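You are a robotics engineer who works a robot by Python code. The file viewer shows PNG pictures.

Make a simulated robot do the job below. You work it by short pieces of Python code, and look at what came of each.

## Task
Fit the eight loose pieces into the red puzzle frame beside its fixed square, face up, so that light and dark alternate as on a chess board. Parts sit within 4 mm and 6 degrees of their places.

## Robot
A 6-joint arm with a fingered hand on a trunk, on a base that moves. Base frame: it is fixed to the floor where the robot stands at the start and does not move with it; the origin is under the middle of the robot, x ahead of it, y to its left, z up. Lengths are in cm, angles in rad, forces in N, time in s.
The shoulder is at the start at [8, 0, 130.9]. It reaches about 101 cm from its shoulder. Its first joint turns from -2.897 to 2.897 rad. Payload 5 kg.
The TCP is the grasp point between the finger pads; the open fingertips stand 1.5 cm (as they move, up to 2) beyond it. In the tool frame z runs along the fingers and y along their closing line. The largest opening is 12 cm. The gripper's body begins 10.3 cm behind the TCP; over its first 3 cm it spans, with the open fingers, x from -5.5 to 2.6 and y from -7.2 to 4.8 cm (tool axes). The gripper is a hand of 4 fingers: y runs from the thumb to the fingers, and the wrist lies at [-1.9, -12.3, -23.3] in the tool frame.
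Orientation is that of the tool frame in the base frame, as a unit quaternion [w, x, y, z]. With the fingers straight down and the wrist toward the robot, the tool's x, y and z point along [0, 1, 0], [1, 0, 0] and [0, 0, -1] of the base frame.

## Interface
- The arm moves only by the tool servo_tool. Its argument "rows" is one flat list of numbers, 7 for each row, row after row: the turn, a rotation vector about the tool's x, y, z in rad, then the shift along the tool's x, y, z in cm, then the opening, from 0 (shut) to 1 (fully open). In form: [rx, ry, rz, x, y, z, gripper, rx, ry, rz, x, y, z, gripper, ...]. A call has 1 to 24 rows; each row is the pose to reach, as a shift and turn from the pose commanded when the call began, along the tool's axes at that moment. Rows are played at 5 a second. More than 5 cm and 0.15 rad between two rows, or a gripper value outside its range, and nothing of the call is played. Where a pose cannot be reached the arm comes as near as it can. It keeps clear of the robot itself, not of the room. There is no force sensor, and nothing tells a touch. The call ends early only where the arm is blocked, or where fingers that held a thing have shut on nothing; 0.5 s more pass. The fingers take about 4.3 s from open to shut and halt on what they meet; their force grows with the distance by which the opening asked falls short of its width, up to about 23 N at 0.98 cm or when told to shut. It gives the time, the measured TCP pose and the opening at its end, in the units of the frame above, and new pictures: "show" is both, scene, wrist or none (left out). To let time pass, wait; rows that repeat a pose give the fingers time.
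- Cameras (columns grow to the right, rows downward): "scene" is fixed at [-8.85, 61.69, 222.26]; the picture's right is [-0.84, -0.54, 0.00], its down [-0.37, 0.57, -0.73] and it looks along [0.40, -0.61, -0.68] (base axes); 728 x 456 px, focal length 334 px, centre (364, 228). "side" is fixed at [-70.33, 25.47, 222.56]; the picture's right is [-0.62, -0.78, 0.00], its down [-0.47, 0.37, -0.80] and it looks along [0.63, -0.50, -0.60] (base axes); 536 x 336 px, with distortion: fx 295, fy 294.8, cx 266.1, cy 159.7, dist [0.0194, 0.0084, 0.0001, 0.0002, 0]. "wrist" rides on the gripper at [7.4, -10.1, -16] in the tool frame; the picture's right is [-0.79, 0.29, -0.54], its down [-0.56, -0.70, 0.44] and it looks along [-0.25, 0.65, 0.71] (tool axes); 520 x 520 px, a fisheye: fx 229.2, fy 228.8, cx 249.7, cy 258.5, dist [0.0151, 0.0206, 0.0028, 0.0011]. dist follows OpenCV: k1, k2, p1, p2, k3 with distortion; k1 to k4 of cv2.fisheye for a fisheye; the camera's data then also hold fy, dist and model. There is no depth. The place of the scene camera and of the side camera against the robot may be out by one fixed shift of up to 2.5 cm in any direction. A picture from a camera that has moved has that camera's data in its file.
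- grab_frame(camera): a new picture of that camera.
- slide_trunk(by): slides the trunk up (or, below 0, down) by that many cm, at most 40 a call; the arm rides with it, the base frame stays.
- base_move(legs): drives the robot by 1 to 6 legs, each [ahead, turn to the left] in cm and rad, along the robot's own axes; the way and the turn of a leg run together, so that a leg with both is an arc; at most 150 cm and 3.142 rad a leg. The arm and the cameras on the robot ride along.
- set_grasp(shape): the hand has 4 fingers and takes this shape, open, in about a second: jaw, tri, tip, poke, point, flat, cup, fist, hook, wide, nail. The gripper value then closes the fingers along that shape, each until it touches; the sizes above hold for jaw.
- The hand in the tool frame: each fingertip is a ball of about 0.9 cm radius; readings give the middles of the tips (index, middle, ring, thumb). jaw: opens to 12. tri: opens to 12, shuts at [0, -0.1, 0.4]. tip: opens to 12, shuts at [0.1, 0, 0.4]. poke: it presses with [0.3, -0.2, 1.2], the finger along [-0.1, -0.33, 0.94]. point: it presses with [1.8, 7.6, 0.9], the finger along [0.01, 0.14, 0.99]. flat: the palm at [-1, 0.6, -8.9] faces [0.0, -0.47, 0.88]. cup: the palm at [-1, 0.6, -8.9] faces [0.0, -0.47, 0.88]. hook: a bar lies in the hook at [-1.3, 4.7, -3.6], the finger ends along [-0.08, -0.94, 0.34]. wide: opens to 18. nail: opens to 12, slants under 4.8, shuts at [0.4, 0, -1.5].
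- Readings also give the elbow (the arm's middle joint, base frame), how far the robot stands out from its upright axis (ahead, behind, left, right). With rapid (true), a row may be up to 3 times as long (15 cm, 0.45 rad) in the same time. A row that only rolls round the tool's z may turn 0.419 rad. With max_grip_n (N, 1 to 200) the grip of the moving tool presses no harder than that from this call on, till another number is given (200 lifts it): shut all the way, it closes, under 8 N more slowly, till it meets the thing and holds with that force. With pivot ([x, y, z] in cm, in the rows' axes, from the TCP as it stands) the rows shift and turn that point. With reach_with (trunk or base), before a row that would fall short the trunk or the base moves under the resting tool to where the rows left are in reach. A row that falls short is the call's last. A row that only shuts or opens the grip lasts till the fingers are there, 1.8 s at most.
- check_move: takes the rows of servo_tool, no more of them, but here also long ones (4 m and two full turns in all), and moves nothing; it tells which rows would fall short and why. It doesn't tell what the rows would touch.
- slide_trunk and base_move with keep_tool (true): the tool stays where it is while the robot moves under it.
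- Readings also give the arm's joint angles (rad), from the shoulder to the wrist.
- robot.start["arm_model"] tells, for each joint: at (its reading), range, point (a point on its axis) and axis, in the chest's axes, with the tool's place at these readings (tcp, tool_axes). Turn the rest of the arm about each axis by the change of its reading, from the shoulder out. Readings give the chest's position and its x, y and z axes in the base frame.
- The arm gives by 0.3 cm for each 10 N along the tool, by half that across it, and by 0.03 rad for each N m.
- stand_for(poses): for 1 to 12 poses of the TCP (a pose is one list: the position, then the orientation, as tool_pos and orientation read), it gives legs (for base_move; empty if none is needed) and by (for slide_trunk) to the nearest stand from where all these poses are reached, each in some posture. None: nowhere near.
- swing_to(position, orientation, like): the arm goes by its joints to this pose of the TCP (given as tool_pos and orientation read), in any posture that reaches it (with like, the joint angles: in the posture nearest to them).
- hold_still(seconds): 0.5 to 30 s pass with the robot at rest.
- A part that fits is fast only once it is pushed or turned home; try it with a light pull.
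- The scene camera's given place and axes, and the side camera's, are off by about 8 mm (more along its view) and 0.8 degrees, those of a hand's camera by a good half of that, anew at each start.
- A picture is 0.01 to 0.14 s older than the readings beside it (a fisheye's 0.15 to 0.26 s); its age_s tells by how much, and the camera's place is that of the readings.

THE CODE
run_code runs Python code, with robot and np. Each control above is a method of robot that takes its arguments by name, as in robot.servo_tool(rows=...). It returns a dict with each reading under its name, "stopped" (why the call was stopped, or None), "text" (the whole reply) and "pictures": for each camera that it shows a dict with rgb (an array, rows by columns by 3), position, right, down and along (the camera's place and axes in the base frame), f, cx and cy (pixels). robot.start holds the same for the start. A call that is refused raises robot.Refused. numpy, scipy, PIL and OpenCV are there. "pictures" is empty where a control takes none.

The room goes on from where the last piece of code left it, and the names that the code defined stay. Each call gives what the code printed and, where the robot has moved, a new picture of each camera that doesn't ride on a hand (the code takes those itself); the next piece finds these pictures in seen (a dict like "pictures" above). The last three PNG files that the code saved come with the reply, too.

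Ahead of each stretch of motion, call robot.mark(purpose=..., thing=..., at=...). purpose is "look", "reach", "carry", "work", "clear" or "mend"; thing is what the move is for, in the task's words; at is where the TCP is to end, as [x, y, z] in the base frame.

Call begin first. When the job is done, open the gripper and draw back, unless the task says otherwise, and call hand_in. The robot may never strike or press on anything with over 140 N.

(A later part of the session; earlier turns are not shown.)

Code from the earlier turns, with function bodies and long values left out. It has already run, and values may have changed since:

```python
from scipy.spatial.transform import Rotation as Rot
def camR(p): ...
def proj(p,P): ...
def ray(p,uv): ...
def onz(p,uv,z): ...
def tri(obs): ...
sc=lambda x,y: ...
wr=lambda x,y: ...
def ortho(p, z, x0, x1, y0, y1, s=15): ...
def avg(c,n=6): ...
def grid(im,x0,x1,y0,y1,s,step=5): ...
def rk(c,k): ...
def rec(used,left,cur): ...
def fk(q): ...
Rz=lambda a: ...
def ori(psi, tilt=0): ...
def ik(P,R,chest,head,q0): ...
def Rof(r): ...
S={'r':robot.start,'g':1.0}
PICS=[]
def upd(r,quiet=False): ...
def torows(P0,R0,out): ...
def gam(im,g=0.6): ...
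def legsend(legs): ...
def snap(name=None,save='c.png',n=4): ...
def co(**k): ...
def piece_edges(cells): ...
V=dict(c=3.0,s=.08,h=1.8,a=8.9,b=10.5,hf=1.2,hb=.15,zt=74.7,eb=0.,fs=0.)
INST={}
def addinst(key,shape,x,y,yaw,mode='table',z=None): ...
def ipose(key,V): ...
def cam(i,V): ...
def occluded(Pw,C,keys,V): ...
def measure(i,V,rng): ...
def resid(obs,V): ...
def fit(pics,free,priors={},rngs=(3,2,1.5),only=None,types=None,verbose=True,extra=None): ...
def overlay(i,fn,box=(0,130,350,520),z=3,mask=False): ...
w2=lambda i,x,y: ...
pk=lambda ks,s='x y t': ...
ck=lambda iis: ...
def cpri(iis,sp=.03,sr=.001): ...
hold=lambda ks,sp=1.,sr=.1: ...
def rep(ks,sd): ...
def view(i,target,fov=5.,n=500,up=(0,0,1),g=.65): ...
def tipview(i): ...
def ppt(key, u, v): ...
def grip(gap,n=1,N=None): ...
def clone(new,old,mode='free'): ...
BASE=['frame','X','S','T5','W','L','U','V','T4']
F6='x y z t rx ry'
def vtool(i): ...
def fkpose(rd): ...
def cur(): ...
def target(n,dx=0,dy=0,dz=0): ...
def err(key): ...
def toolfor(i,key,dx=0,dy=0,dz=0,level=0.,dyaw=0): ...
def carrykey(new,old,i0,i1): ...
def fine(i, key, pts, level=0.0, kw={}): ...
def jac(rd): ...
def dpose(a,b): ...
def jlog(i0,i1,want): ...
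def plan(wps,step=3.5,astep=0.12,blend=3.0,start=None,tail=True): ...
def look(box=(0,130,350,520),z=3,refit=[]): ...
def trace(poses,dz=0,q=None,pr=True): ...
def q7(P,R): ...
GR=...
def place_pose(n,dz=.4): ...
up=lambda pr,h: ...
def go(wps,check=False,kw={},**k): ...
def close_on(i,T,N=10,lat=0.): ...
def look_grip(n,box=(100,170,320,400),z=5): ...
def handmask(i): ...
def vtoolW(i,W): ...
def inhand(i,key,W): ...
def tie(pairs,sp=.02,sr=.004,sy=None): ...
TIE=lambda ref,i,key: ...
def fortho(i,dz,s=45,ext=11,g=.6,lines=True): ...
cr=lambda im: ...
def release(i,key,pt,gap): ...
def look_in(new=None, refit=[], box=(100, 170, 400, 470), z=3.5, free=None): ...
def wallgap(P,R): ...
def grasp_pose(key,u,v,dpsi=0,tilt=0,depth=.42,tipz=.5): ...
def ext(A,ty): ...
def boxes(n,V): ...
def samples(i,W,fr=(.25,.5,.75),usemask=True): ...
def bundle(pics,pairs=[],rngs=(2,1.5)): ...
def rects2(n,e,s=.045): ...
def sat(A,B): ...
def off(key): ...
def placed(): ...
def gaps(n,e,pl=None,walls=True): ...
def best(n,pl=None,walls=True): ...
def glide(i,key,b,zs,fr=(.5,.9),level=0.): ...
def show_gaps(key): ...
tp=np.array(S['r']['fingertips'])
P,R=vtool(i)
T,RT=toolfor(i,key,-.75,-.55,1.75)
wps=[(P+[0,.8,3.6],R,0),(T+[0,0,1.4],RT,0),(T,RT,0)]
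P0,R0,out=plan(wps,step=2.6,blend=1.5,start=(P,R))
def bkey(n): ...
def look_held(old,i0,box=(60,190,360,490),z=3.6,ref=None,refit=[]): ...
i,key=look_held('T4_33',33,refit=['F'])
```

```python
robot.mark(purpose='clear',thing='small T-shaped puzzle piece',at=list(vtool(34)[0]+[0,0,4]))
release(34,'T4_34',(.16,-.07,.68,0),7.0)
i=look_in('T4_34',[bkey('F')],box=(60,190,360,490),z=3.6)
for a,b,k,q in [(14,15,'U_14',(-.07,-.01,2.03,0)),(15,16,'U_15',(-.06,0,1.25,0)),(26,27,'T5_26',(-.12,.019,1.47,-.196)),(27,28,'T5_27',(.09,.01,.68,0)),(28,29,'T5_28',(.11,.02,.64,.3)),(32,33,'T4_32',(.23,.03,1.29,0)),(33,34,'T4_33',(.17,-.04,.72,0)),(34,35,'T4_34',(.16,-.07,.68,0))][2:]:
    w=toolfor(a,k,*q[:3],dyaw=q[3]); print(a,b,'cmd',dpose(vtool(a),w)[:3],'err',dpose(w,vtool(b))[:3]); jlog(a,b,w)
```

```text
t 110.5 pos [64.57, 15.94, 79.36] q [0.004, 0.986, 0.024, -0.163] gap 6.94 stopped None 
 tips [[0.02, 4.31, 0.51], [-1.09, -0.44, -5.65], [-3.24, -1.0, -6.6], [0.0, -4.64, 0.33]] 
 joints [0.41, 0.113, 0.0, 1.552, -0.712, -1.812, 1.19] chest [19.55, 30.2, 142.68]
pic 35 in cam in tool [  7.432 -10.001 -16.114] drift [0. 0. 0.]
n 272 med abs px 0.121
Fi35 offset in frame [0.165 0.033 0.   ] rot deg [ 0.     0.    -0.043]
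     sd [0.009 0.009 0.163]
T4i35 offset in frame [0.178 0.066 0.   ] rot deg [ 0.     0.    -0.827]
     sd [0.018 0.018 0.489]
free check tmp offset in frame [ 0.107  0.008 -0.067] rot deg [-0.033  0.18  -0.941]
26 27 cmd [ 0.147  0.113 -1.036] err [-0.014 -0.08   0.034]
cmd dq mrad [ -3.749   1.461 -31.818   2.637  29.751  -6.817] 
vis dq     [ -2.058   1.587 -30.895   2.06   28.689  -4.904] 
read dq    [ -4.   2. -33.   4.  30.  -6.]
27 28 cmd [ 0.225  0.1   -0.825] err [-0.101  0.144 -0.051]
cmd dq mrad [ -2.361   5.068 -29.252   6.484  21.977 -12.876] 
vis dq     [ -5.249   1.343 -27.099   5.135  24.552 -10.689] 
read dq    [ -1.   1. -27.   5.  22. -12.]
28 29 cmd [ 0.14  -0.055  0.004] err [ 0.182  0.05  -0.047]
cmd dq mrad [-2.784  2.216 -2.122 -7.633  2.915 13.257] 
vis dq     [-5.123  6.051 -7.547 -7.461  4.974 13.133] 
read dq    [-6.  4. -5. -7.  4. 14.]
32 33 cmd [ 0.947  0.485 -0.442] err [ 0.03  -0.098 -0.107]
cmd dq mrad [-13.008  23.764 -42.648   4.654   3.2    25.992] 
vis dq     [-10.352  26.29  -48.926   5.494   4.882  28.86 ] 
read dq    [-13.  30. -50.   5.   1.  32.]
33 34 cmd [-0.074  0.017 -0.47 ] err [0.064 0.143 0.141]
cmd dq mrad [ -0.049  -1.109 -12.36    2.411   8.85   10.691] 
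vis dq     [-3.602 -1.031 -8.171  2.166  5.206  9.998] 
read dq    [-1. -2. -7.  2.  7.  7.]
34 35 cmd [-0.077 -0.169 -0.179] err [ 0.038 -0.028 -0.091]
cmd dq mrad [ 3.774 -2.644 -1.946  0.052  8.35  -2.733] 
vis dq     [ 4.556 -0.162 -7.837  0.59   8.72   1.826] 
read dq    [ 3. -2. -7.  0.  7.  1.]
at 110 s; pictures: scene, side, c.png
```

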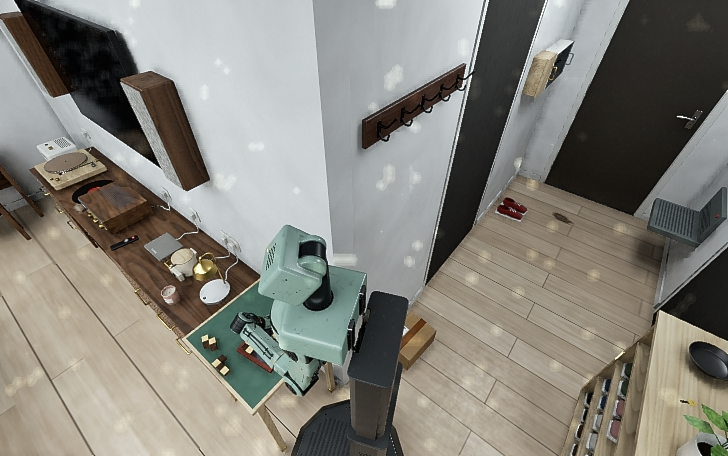

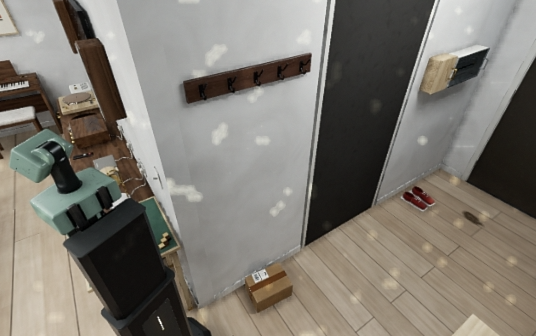

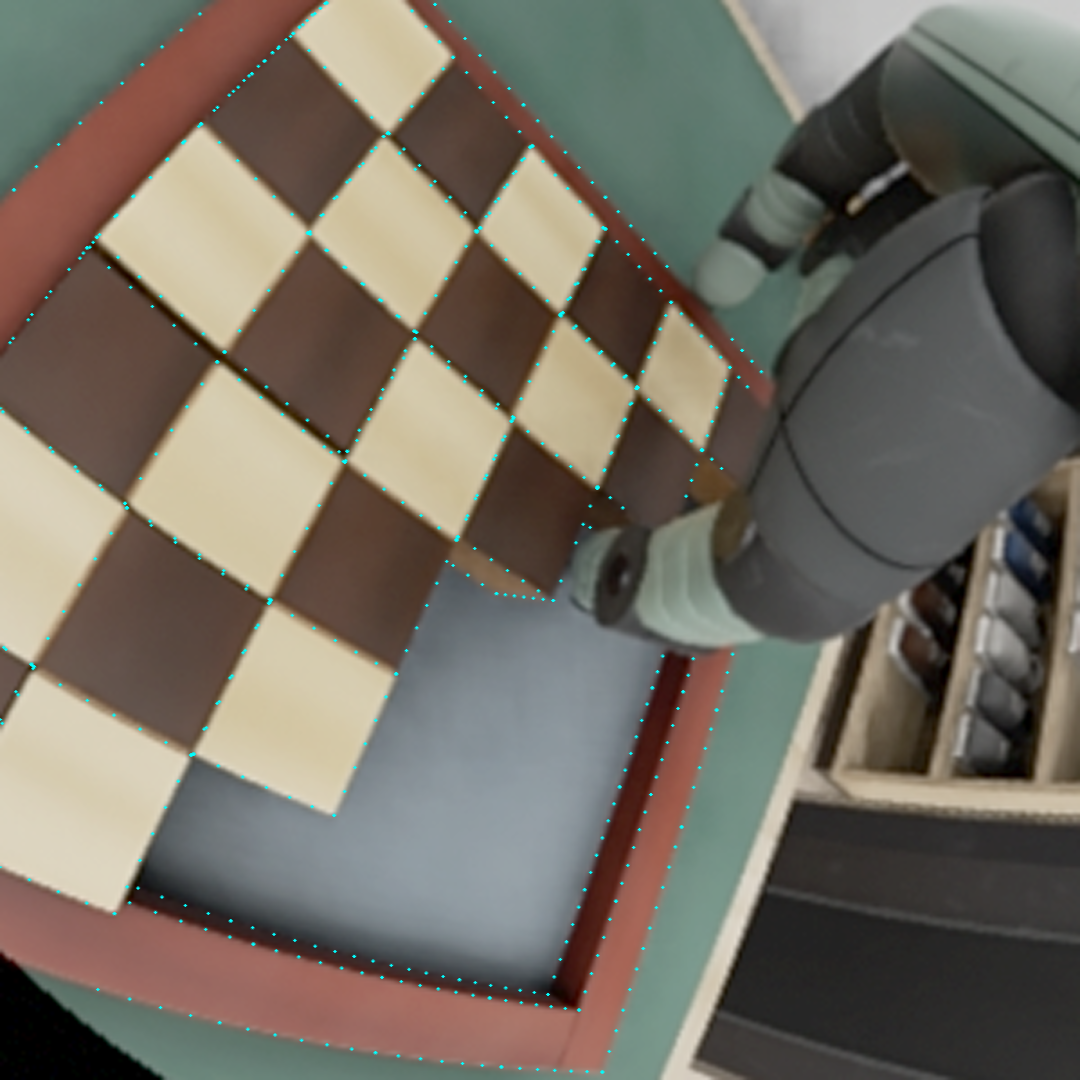

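```python
def tips_in_frame(i):
    P,R=vtool(i); t,Rf=ipose('frame',V); return [(Rf.T@(P+R@PICS[i]['tips'][j]-t)-[0,0,V['hb']]) for j in (0,3)]
ti,th=tips_in_frame(35); print(ti,th)
face=-2.8-.045-.09; d=(face+1.0)-th[1]; print('shift',d); assert -1.5<d<-.7
def shift_frame(i,pts):
    P,R=vtool(i); Rf=ipose('frame',V)[1]; out=[(P+Rf@np.array(q,float),R,S['g']) for q in pts]
    r=upd(robot.servo_tool(rows=torows(P,R,out)))
    if r['stopped']: print(r['text'])
robot.mark(purpose='work',thing='small T-shaped puzzle piece',at=list(vtool(35)[0]+[0,d,0]))
shift_frame(35,[(-.2*f,d*f,0) for f in (.25,.55,.8,.95,1,1,1)])
i=look_in(None,[bkey('T4'),bkey('F')],box=(60,190,360,490),z=3.6); print(tips_in_frame(i))
```

```text
[-4.001 -9.931  1.873] [-3.86  -0.981  2.032]
shift -0.9536575297235488
t 111.9 pos [64.34, 14.92, 79.34] q [0.004, 0.986, 0.024, -0.163] gap 7.03 stopped None 
 tips [[0.02, 4.31, 0.51], [-1.09, -0.44, -5.65], [-3.24, -1.0, -6.6], [0.05, -4.63, 0.23]] 
 joints [0.435, 0.112, 0.0, 1.555, -0.714, -1.796, 1.173] chest [19.56, 30.21, 142.68]
pic 36 in cam in tool [  7.412  -9.957 -16.055] drift [0. 0. 0.]
n 269 med abs px 0.111
T4i36 offset in frame [ 0.181 -0.108  0.   ] rot deg [ 0.     0.    -0.362]
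     sd [0.018 0.018 0.552]
Fi36 offset in frame [0.169 0.028 0.   ] rot deg [ 0.     0.    -0.089]
     sd [0.008 0.009 0.152]
[array([ -4.184, -10.886,   1.86 ]), array([-3.963, -1.948,  2.106])]
at 112 s; pictures: scene, side, c.png
```

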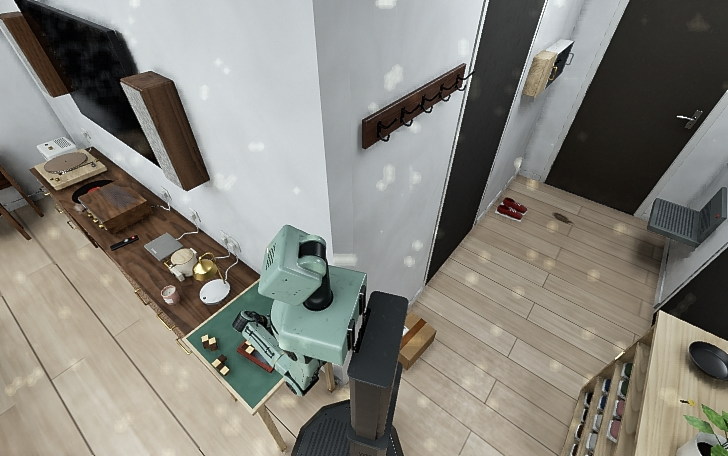

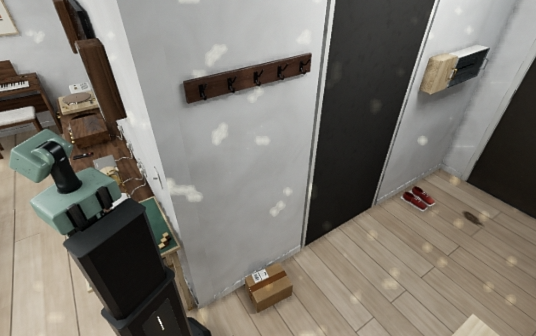

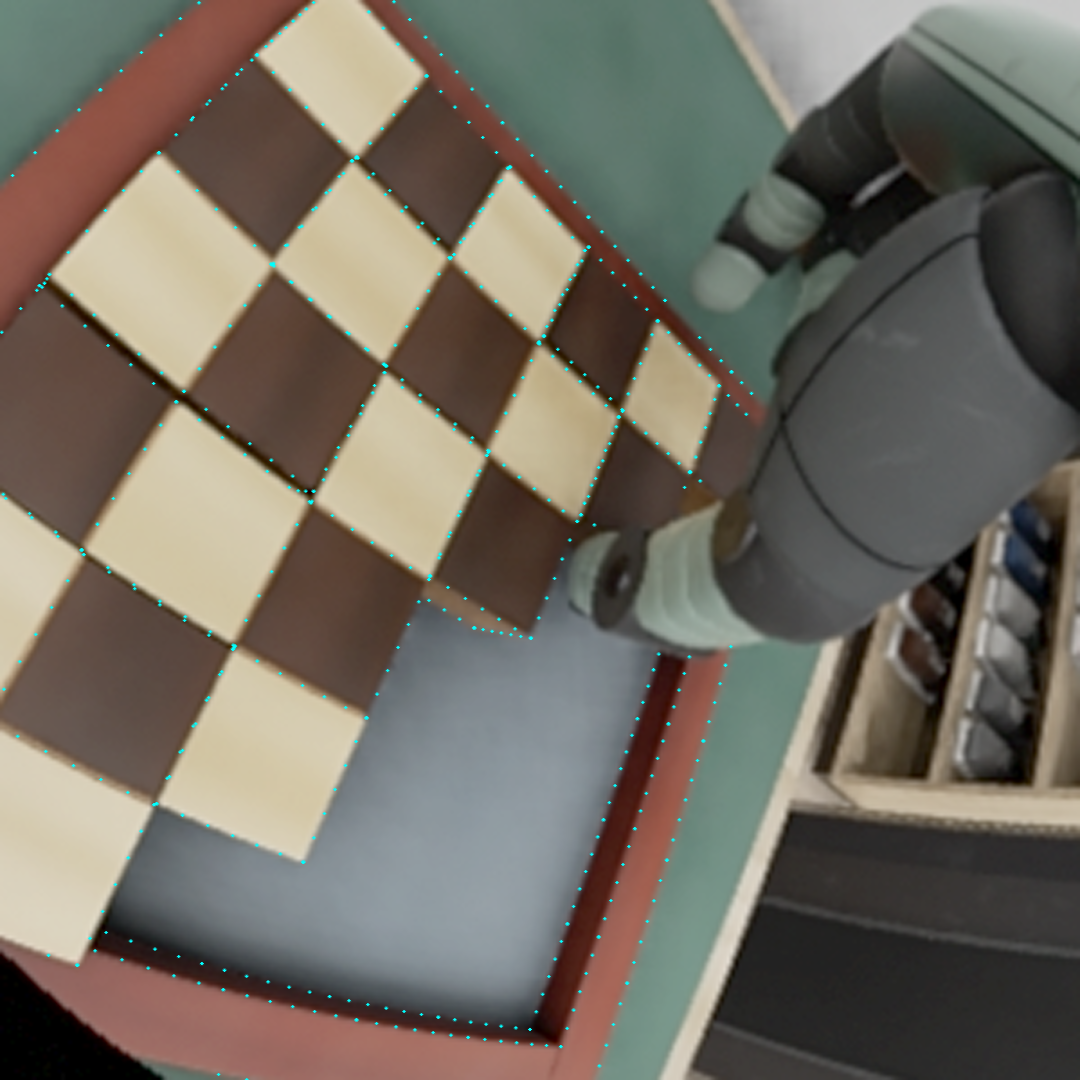

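```python
GR['S']=('S',0,-.5,90,0)
P,R=vtool(36); T,RT=grasp_pose(*GR['S'])
robot.mark(purpose='reach',thing='S-shaped puzzle piece',at=list(T))
go([(P+[0,.9,3.2],R,7.2),(T+[0,0,3.8],RT,7.6),(T,RT,7.6)],step=3.2,astep=.147,blend=2,start=(P,R),tail=False)
i=look(refit=['S'])
```

```text
rows 24
t 117.2 pos [90.28, 36.43, 78.22] q [0.0, 0.259, 0.966, -0.002] gap 7.4 stopped None 
 tips [[0.0, 4.63, 0.55], [-1.09, -0.44, -5.65], [-3.24, -1.0, -6.6], [-0.01, -4.75, 0.27]] 
 joints [0.445, 0.604, 0.0, 0.791, 0.637, -1.194, -1.36] chest [19.55, 30.19, 142.68]
pic 37 look cam in tool [  7.309 -10.083 -16.098] drift [0. 0. 0.]
n 101 med abs px 0.227
S.x=91.351(0.034)  S.y=37.843(0.026)  S.t=-30.953(0.376)
vis [90.238 36.198 78.118] vis-fk [-0.003 -0.259 -0.162] [-0.088 -0.06  -0.284]
vis-want [-0.338 -0.411  0.01 ] [-0.293 -0.146 -0.078]
at 117 s; pictures: scene, side, c.png
```

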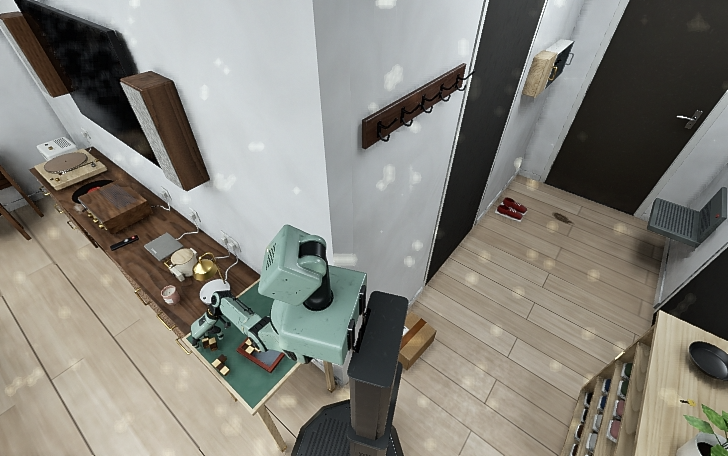

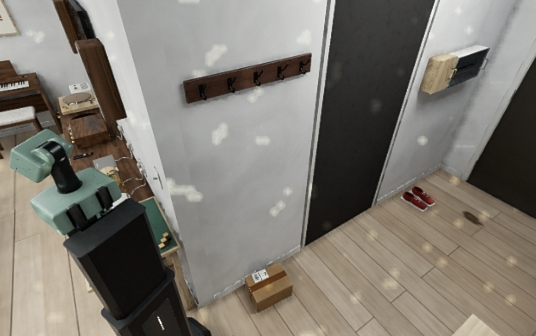

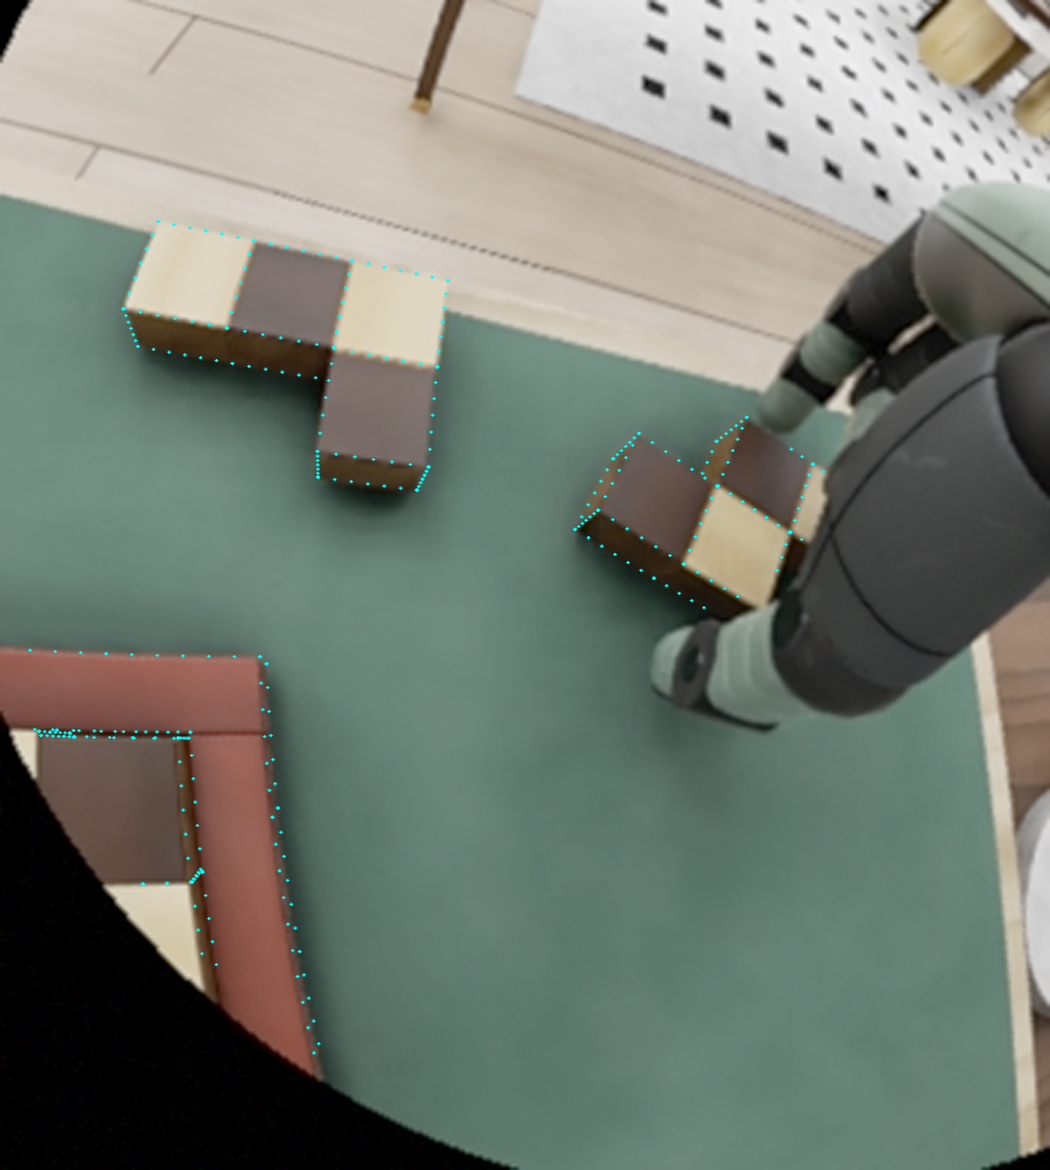

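```python
T,RT=grasp_pose(*GR['S'])
close_on(37,T-[0,0,.03],lat=.7)
i,key=look_grip('S'); S['ref']=(i,key)
tp=np.array(S['r']['fingertips']); assert 6.5<tp[0,1]-tp[3,1]<7.6 and vtool(i)[0][2]<78.22
P,R=vtool(i); T,RT=toolfor(i,key,-.7,.55,1.8)
robot.mark(purpose='carry',thing='S-shaped puzzle piece',at=list(toolfor(i,key,0,0,.5)[0]))
go([(P+[0,0,4.0],R,0),(T+[0,0,1.8],RT,0),(T,RT,0)],step=2.8,astep=.147,blend=1.5,start=(P,R))
i,key=look_held(key,i)
```

```text
t 119.4 pos [90.51, 36.69, 78.22] q [0.001, 0.26, 0.965, -0.002] gap 4.99 stopped None 
 tips [[0.07, 3.22, 0.5], [-1.06, -0.44, -6.66], [-3.27, -0.76, -7.43], [0.04, -3.59, 0.32]] 
 joints [0.442, 0.616, 0.0, 0.768, 0.639, -1.183, -1.361] chest [19.57, 30.19, 142.68]
pic 38 grip cam in tool [  7.421 -10.028 -16.046] drift [0. 0. 0.]
n 105 med abs px 0.21
S_38.x=91.298(0.037)  S_38.y=37.773(0.026)  S_38.z=76.128(0.010)  S_38.t=-31.094(0.387)  S_38.rx=-0.010(0.114)  S_38.ry=0.007(0.113)
vis [90.611 36.439 78.173] in hand [0.082 1.509 2.036] up [-0.005 -0.005 -1.   ] x [-1.    -0.019  0.005]
tip depth under top [np.float64(0.37), np.float64(0.16)]
rows 26
t 125.1 pos [65.67, 28.35, 80.54] q [-0.004, 0.999, 0.041, -0.003] gap 4.98 stopped None 
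 tips [[0.07, 3.22, 0.5], [-1.09, -0.22, -7.06], [-3.24, -0.47, -7.68], [0.0, -3.6, 0.29]] 
 joints [0.103, -0.04, 0.0, 1.791, -0.651, -1.796, 1.562] chest [19.55, 30.2, 142.68]
pic 39 S_38 cam in tool [  7.45  -10.096 -16.04 ] drift [0. 0. 0.]
free: S_39 offset in frame [-0.552  1.083  1.813] rot deg [0.331 0.376 1.293]
   in-hand change [ 0.03  -0.079 -0.111] [ 0.139 -0.251 -1.13 ]
n 270 med abs px 0.112
tied: S_39 offset in frame [-0.593  1.02   1.713] rot deg [0.165 0.26  1.169]
   in-hand change [-0.012 -0.016 -0.012] [-0.027 -0.138 -1.006]
vis-want [ 0.092  0.454 -0.094] [0.168 0.14  0.162]
tip bottoms over floor [2.32, 2.59] rim 0.99
{'V': array([ 0.028,  0.072, -0.194]), 'T5': array([0.091, 0.074, 0.277]), 'U': array([ 0.08 , -0.056, -0.15 ]), 'T4': array([ 0.181, -0.108, -0.362]), 'F': array([ 0.169,  0.028, -0.089])}
gaps {'left': -1.0}
at 125 s; pictures: scene, side, c.png
```

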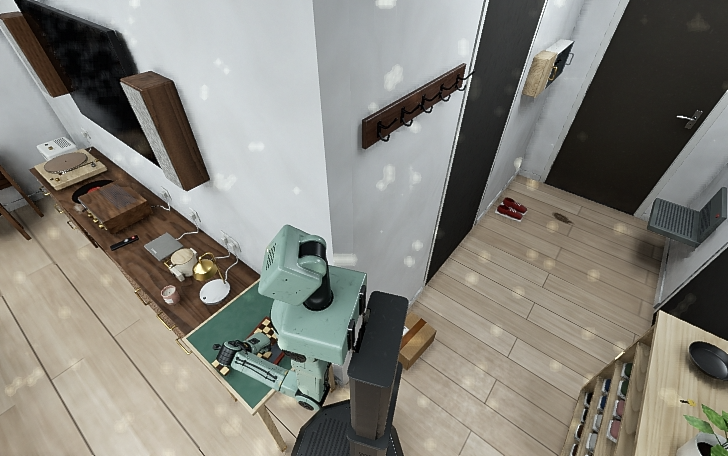

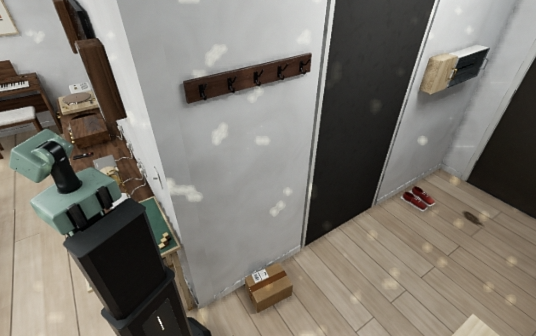

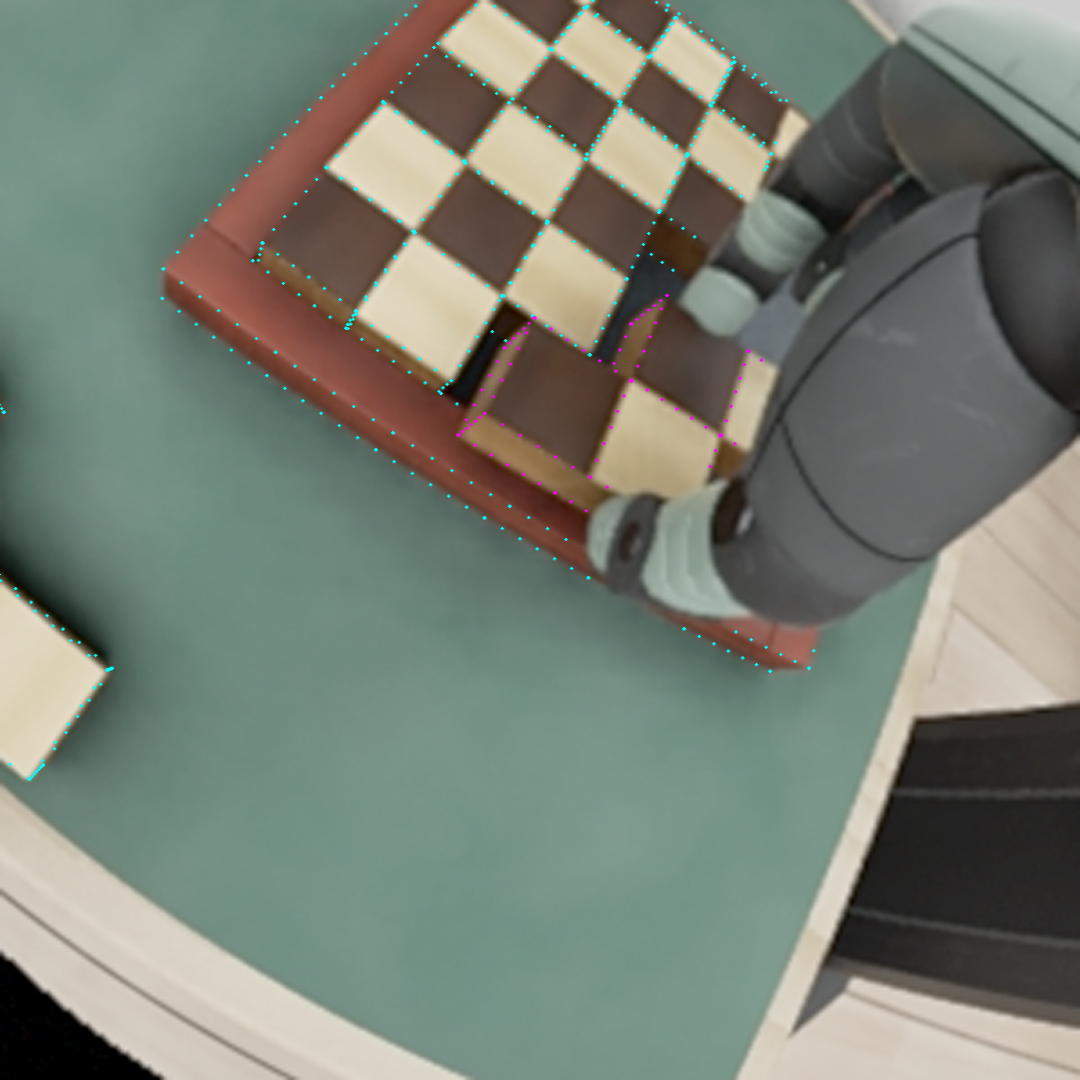

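```python
fine(39,'S_39',[(-.52,.86,1.58,.9),(-.38,.58,1.44,.4),(-.22,.28,1.37,.1),(-.1,.02,1.35),(-.03,-.14,1.35),(0,-.2,1.34),(0,-.215,1.33),(0,-.22,1.33)])
i,key=look_held('S_39',39,refit=['F','U','T5','V'])
```

```text
t 126.8 pos [66.25, 27.08, 80.19] q [-0.004, 1.0, 0.031, -0.002] gap 4.98 stopped None 
 tips [[0.07, 3.22, 0.5], [-1.09, -0.22, -7.06], [-3.32, -0.54, -7.73], [0.0, -3.6, 0.29]] 
 joints [0.14, -0.024, 0.0, 1.765, -0.648, -1.778, 1.555] chest [19.55, 30.21, 142.68]
pic 40 S_39 cam in tool [  7.477 -10.14  -16.046] drift [0. 0. 0.]
free: S_40 offset in frame [ 0.037 -0.148  1.325] rot deg [ 0.662  0.293 -0.46 ]
   in-hand change [ 0.034 -0.075 -0.067] [ 0.369 -0.152 -0.558]
n 281 med abs px 0.098
tied: S_40 offset in frame [ 0.009 -0.202  1.262] rot deg [ 0.293  0.224 -0.504]
   in-hand change [ 0.006 -0.021 -0.005] [-0.002 -0.088 -0.511]
vis-want [-0.008  0.008 -0.059] [ 0.101  0.018 -0.01 ]
tip bottoms over floor [1.88, 2.15] rim 0.99
{'T4': array([ 0.181, -0.108, -0.362]), 'F': array([ 0.172, -0.033, -0.019]), 'U': array([ 0.085, -0.054, -0.111]), 'T5': array([ 0.102, -0.114, -0.112]), 'V': array([ 0.035,  0.072, -0.465])}
gaps {'T5': -0.03, 'V': 0.11, 'left': 0.29}
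at 127 s; pictures: scene, side, c.png
```

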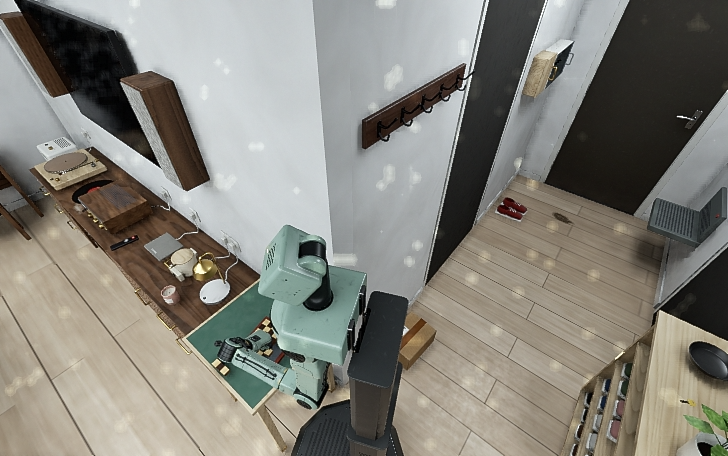

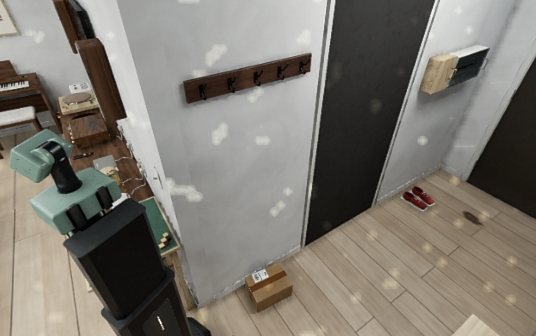

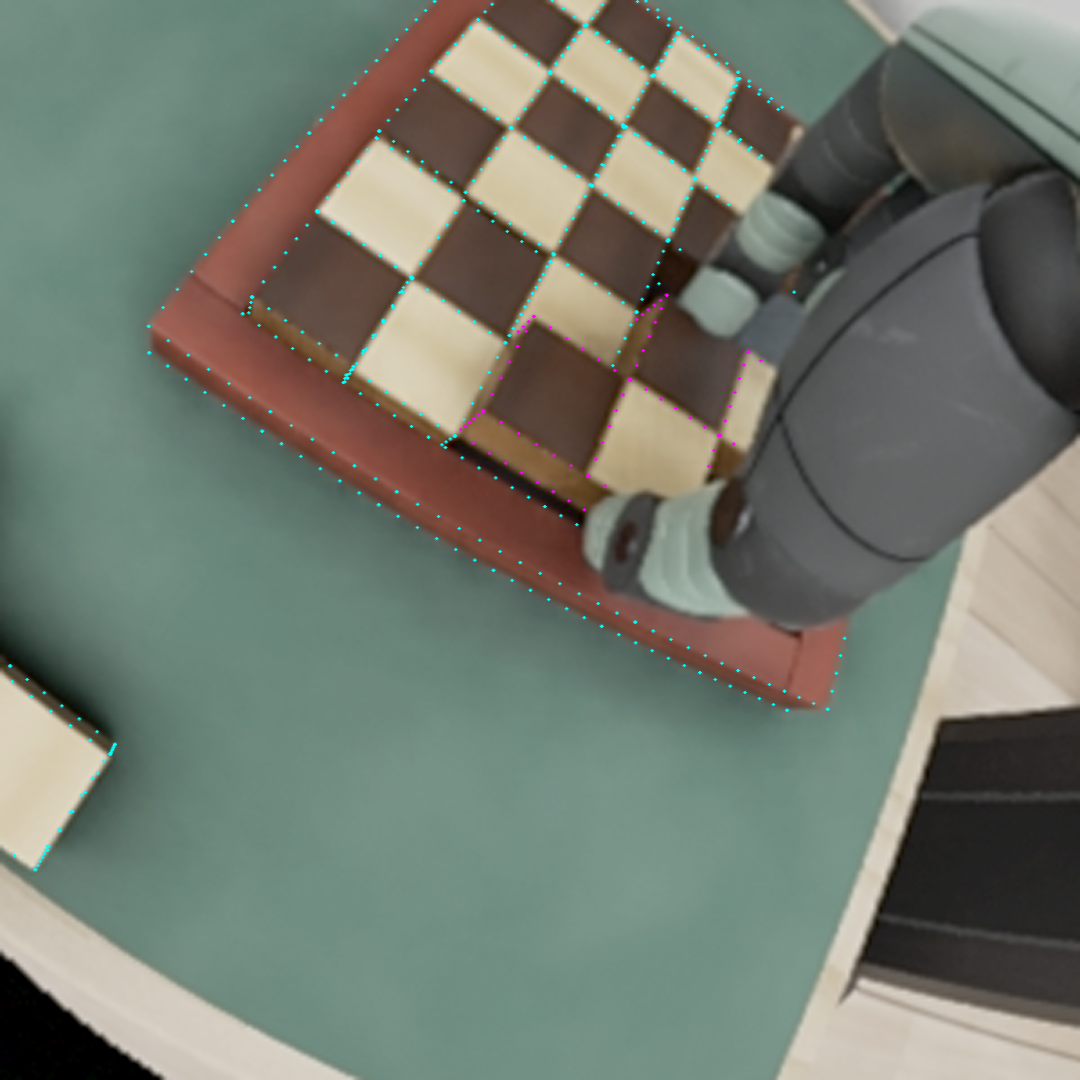

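```python
fine(40,'S_40',[(.01,-.14,1.15,-.3),(.02,-.08,.92,-.1),(.03,-.06,.65),(.07,0,.46),(.12,.07,.39),(.14,.1,.38),(.145,.105,.375),(.15,.11,.37)])
i,key=look_held('S_40',40,refit=['V'])
```

```text
t 128.5 pos [66.37, 27.51, 79.41] q [-0.004, 0.999, 0.034, -0.002] gap 4.93 stopped None 
 tips [[0.07, 3.22, 0.5], [-1.09, -0.22, -7.06], [-3.32, -0.54, -7.73], [0.0, -3.6, 0.29]] 
 joints [0.131, -0.023, 0.0, 1.735, -0.646, -1.758, 1.574] chest [19.55, 30.18, 142.68]
pic 41 S_40 cam in tool [  7.282  -9.975 -15.968] drift [0. 0. 0.]
free: S_41 offset in frame [0.2   0.297 0.632] rot deg [ 2.276  0.357 -0.171]
   in-hand change [ 0.094 -0.227 -0.26 ] [ 2.071 -0.19  -0.515]
n 270 med abs px 0.103
tied: S_41 offset in frame [0.073 0.04  0.375] rot deg [ 0.19   0.191 -0.155]
   in-hand change [-0.032  0.033 -0.005] [-0.005 -0.05  -0.522]
vis-want [-0.034 -0.014  0.003] [-0.1   -0.002 -0.165]
tip bottoms over floor [0.99, 1.26] rim 0.99
{'T4': array([ 0.181, -0.108, -0.362]), 'F': array([ 0.172, -0.033, -0.019]), 'U': array([ 0.085, -0.054, -0.111]), 'T5': array([ 0.102, -0.114, -0.112]), 'V': array([ 0.033,  0.076, -0.411])}
gaps {'T5': 0.12, 'V': 0.06, 'left': 0.06}
at 129 s; pictures: scene, side, c.png
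```

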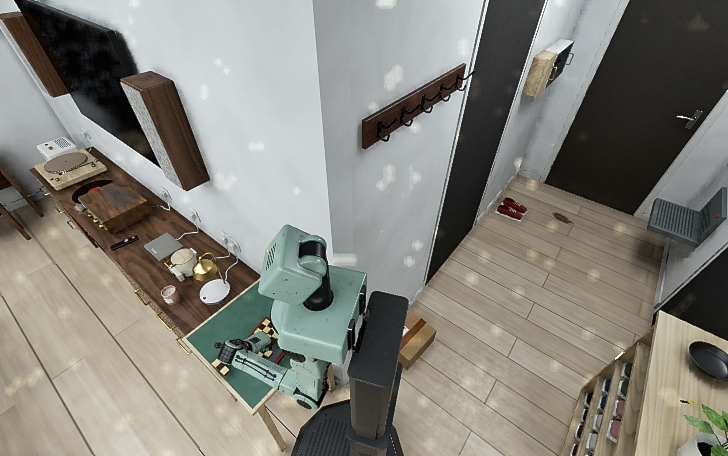

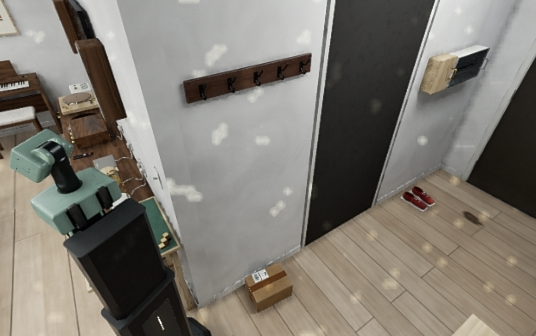

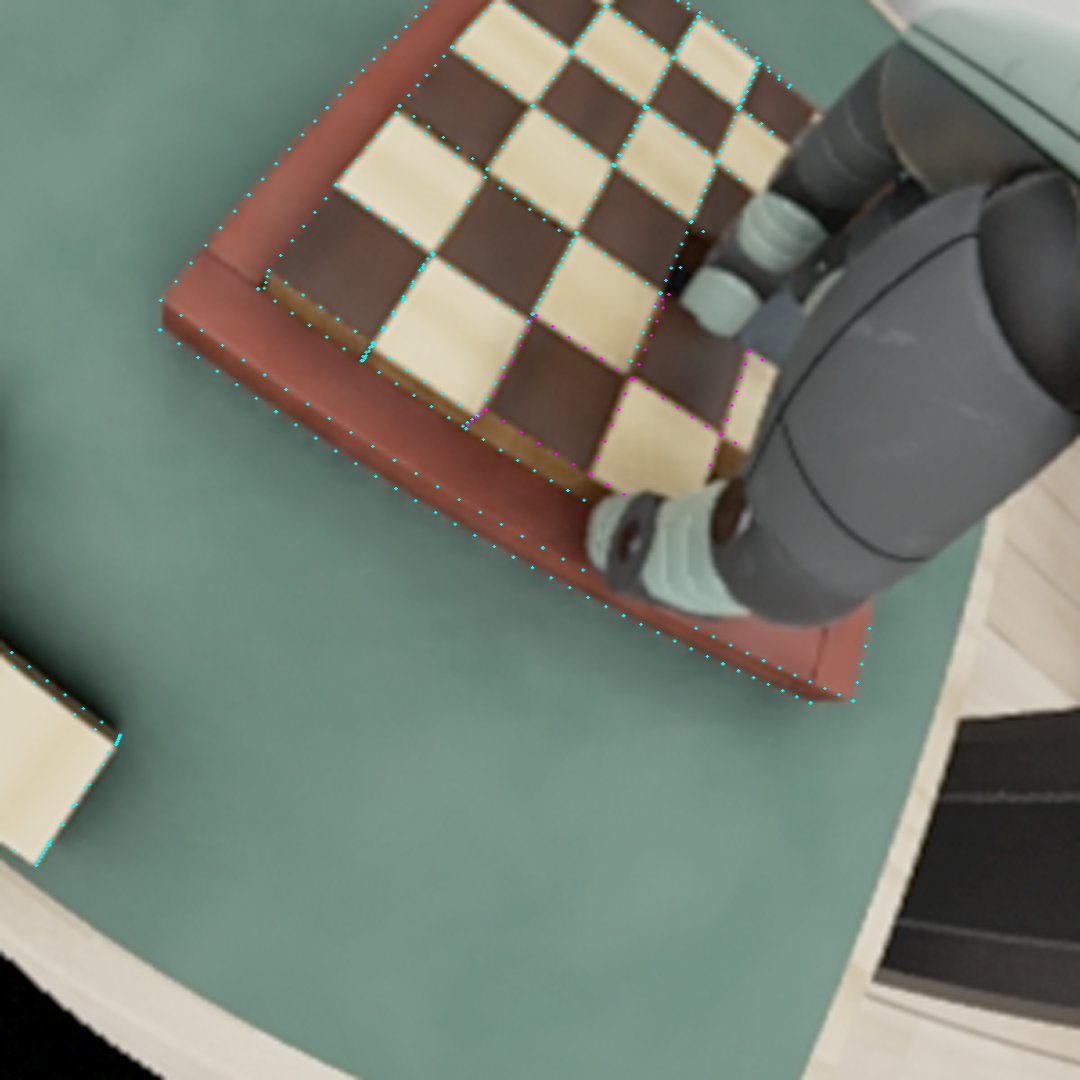

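```python
robot.mark(purpose='clear',thing='S-shaped puzzle piece',at=list(vtool(41)[0]+[0,0,4]))
release(41,'S_41',None,6.6)
i=look_in('S_41',[bkey('F')],box=(60,190,360,490),z=3.6); print(tips_in_frame(i))
```

```text
t 130.0 pos [66.39, 27.56, 79.42] q [-0.005, 0.999, 0.035, -0.002] gap 6.58 stopped None 
 tips [[-0.01, 4.26, 0.52], [-1.1, -0.44, -5.72], [-3.24, -0.79, -6.58], [0.0, -4.41, 0.31]] 
 joints [0.131, -0.023, 0.0, 1.737, -0.646, -1.758, 1.574] chest [19.55, 30.2, 142.68]
pic 42 in cam in tool [  7.279 -10.002 -15.918] drift [0. 0. 0.]
n 273 med abs px 0.12
Fi42 offset in frame [ 0.17 -0.04  0.  ] rot deg [0.    0.    0.046]
     sd [0.013 0.027 0.367]
Si42 offset in frame [0.133 0.089 0.   ] rot deg [ 0.     0.    -0.136]
     sd [0.017 0.016 0.349]
free check tmp offset in frame [0.15  0.086 0.002] rot deg [-0.091 -0.483 -0.138]
[array([-1.307,  1.57 ,  1.829]), array([-1.369, 10.237,  2.124])]
at 130 s; pictures: scene, side, c.png
```

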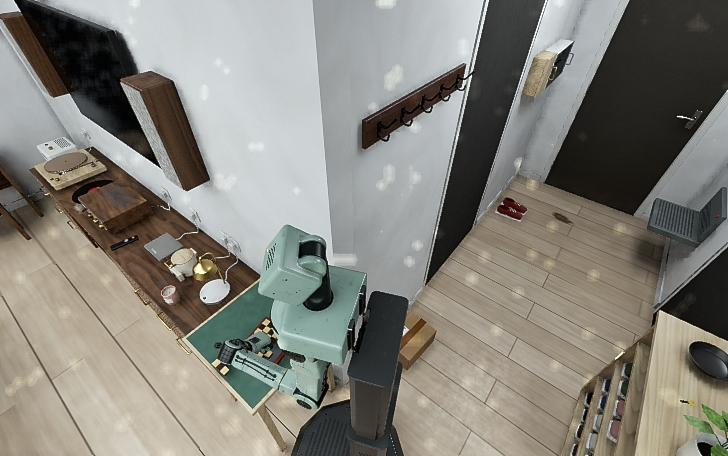

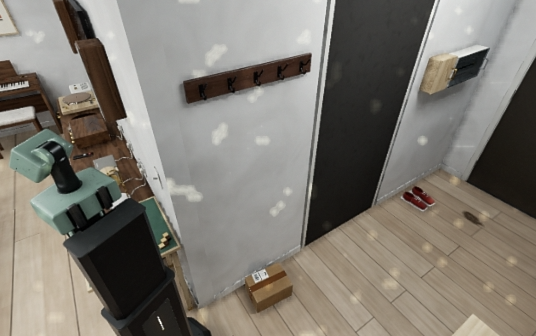

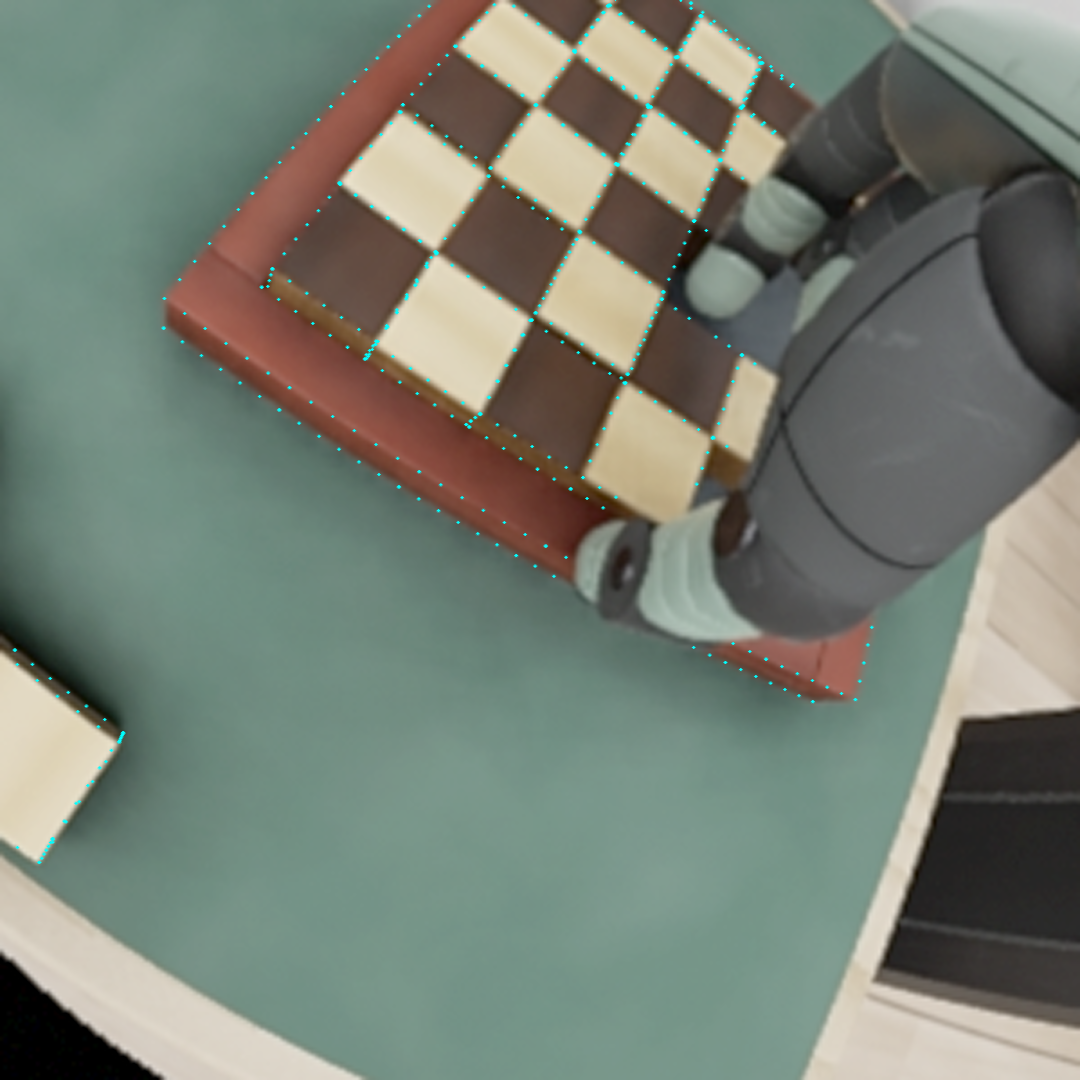

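```python
GR['L']=('L',0,-.15,0,10)
trace([grasp_pose(*GR['L']),place_pose('L',3.4),place_pose('L',.4)])
P,R=vtool(42); T,RT=grasp_pose(*GR['L'])
robot.mark(purpose='reach',thing='L-shaped puzzle piece',at=list(T))
go([(P+[0,0,3.2],R,6.6),(T+[0,0,3.8],RT,10.4),(T+[0,0,.05],RT,10.4)],step=2.8,astep=.14,blend=1.6,start=(P,R))
i=look(refit=['L'])
```

```text
[77.1 41.2 78.1] [ 0.029  0.029  1.634 -0.366 -1.099  0.329] err 0.0 elbow x 13.1 wrist [ 65.  44. 101.]
[61.1 25.7 82.3] [ 0.851  0.001  1.789  0.675 -1.97  -2.012] err 0.0 elbow x 10.6 wrist [ 60.  13. 106.]
[61.1 25.7 79.3] [ 0.851 -0.004  1.706  0.654 -1.902 -2.07 ] err 0.0 elbow x 10.4 wrist [ 60.  13. 103.]
rows 19
t 134.0 pos [76.95, 40.74, 78.48] q [0.06, 0.716, 0.693, -0.062] gap 10.36 stopped None 
 tips [[0.01, 6.12, 0.52], [-1.13, -0.51, -5.65], [-3.31, -0.93, -6.56], [0.02, -6.2, 0.29]] 
 joints [0.037, 0.024, 0.0, 1.649, -0.36, -1.107, 0.319] chest [19.55, 30.2, 142.68]
pic 43 look cam in tool [  7.453 -10.035 -15.968] drift [0. 0. 0.]
n 384 med abs px 0.121
L.x=77.141(0.024)  L.y=41.478(0.022)  L.t=-2.139(0.233)
vis [76.985 40.743 78.284] vis-fk [ 0.074 -0.068 -0.115] [-0.072 -0.084 -0.02 ]
vis-want [-0.076 -0.419  0.134] [-0.044 -0.036 -0.133]
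at 134 s; pictures: scene, side, c.png
```

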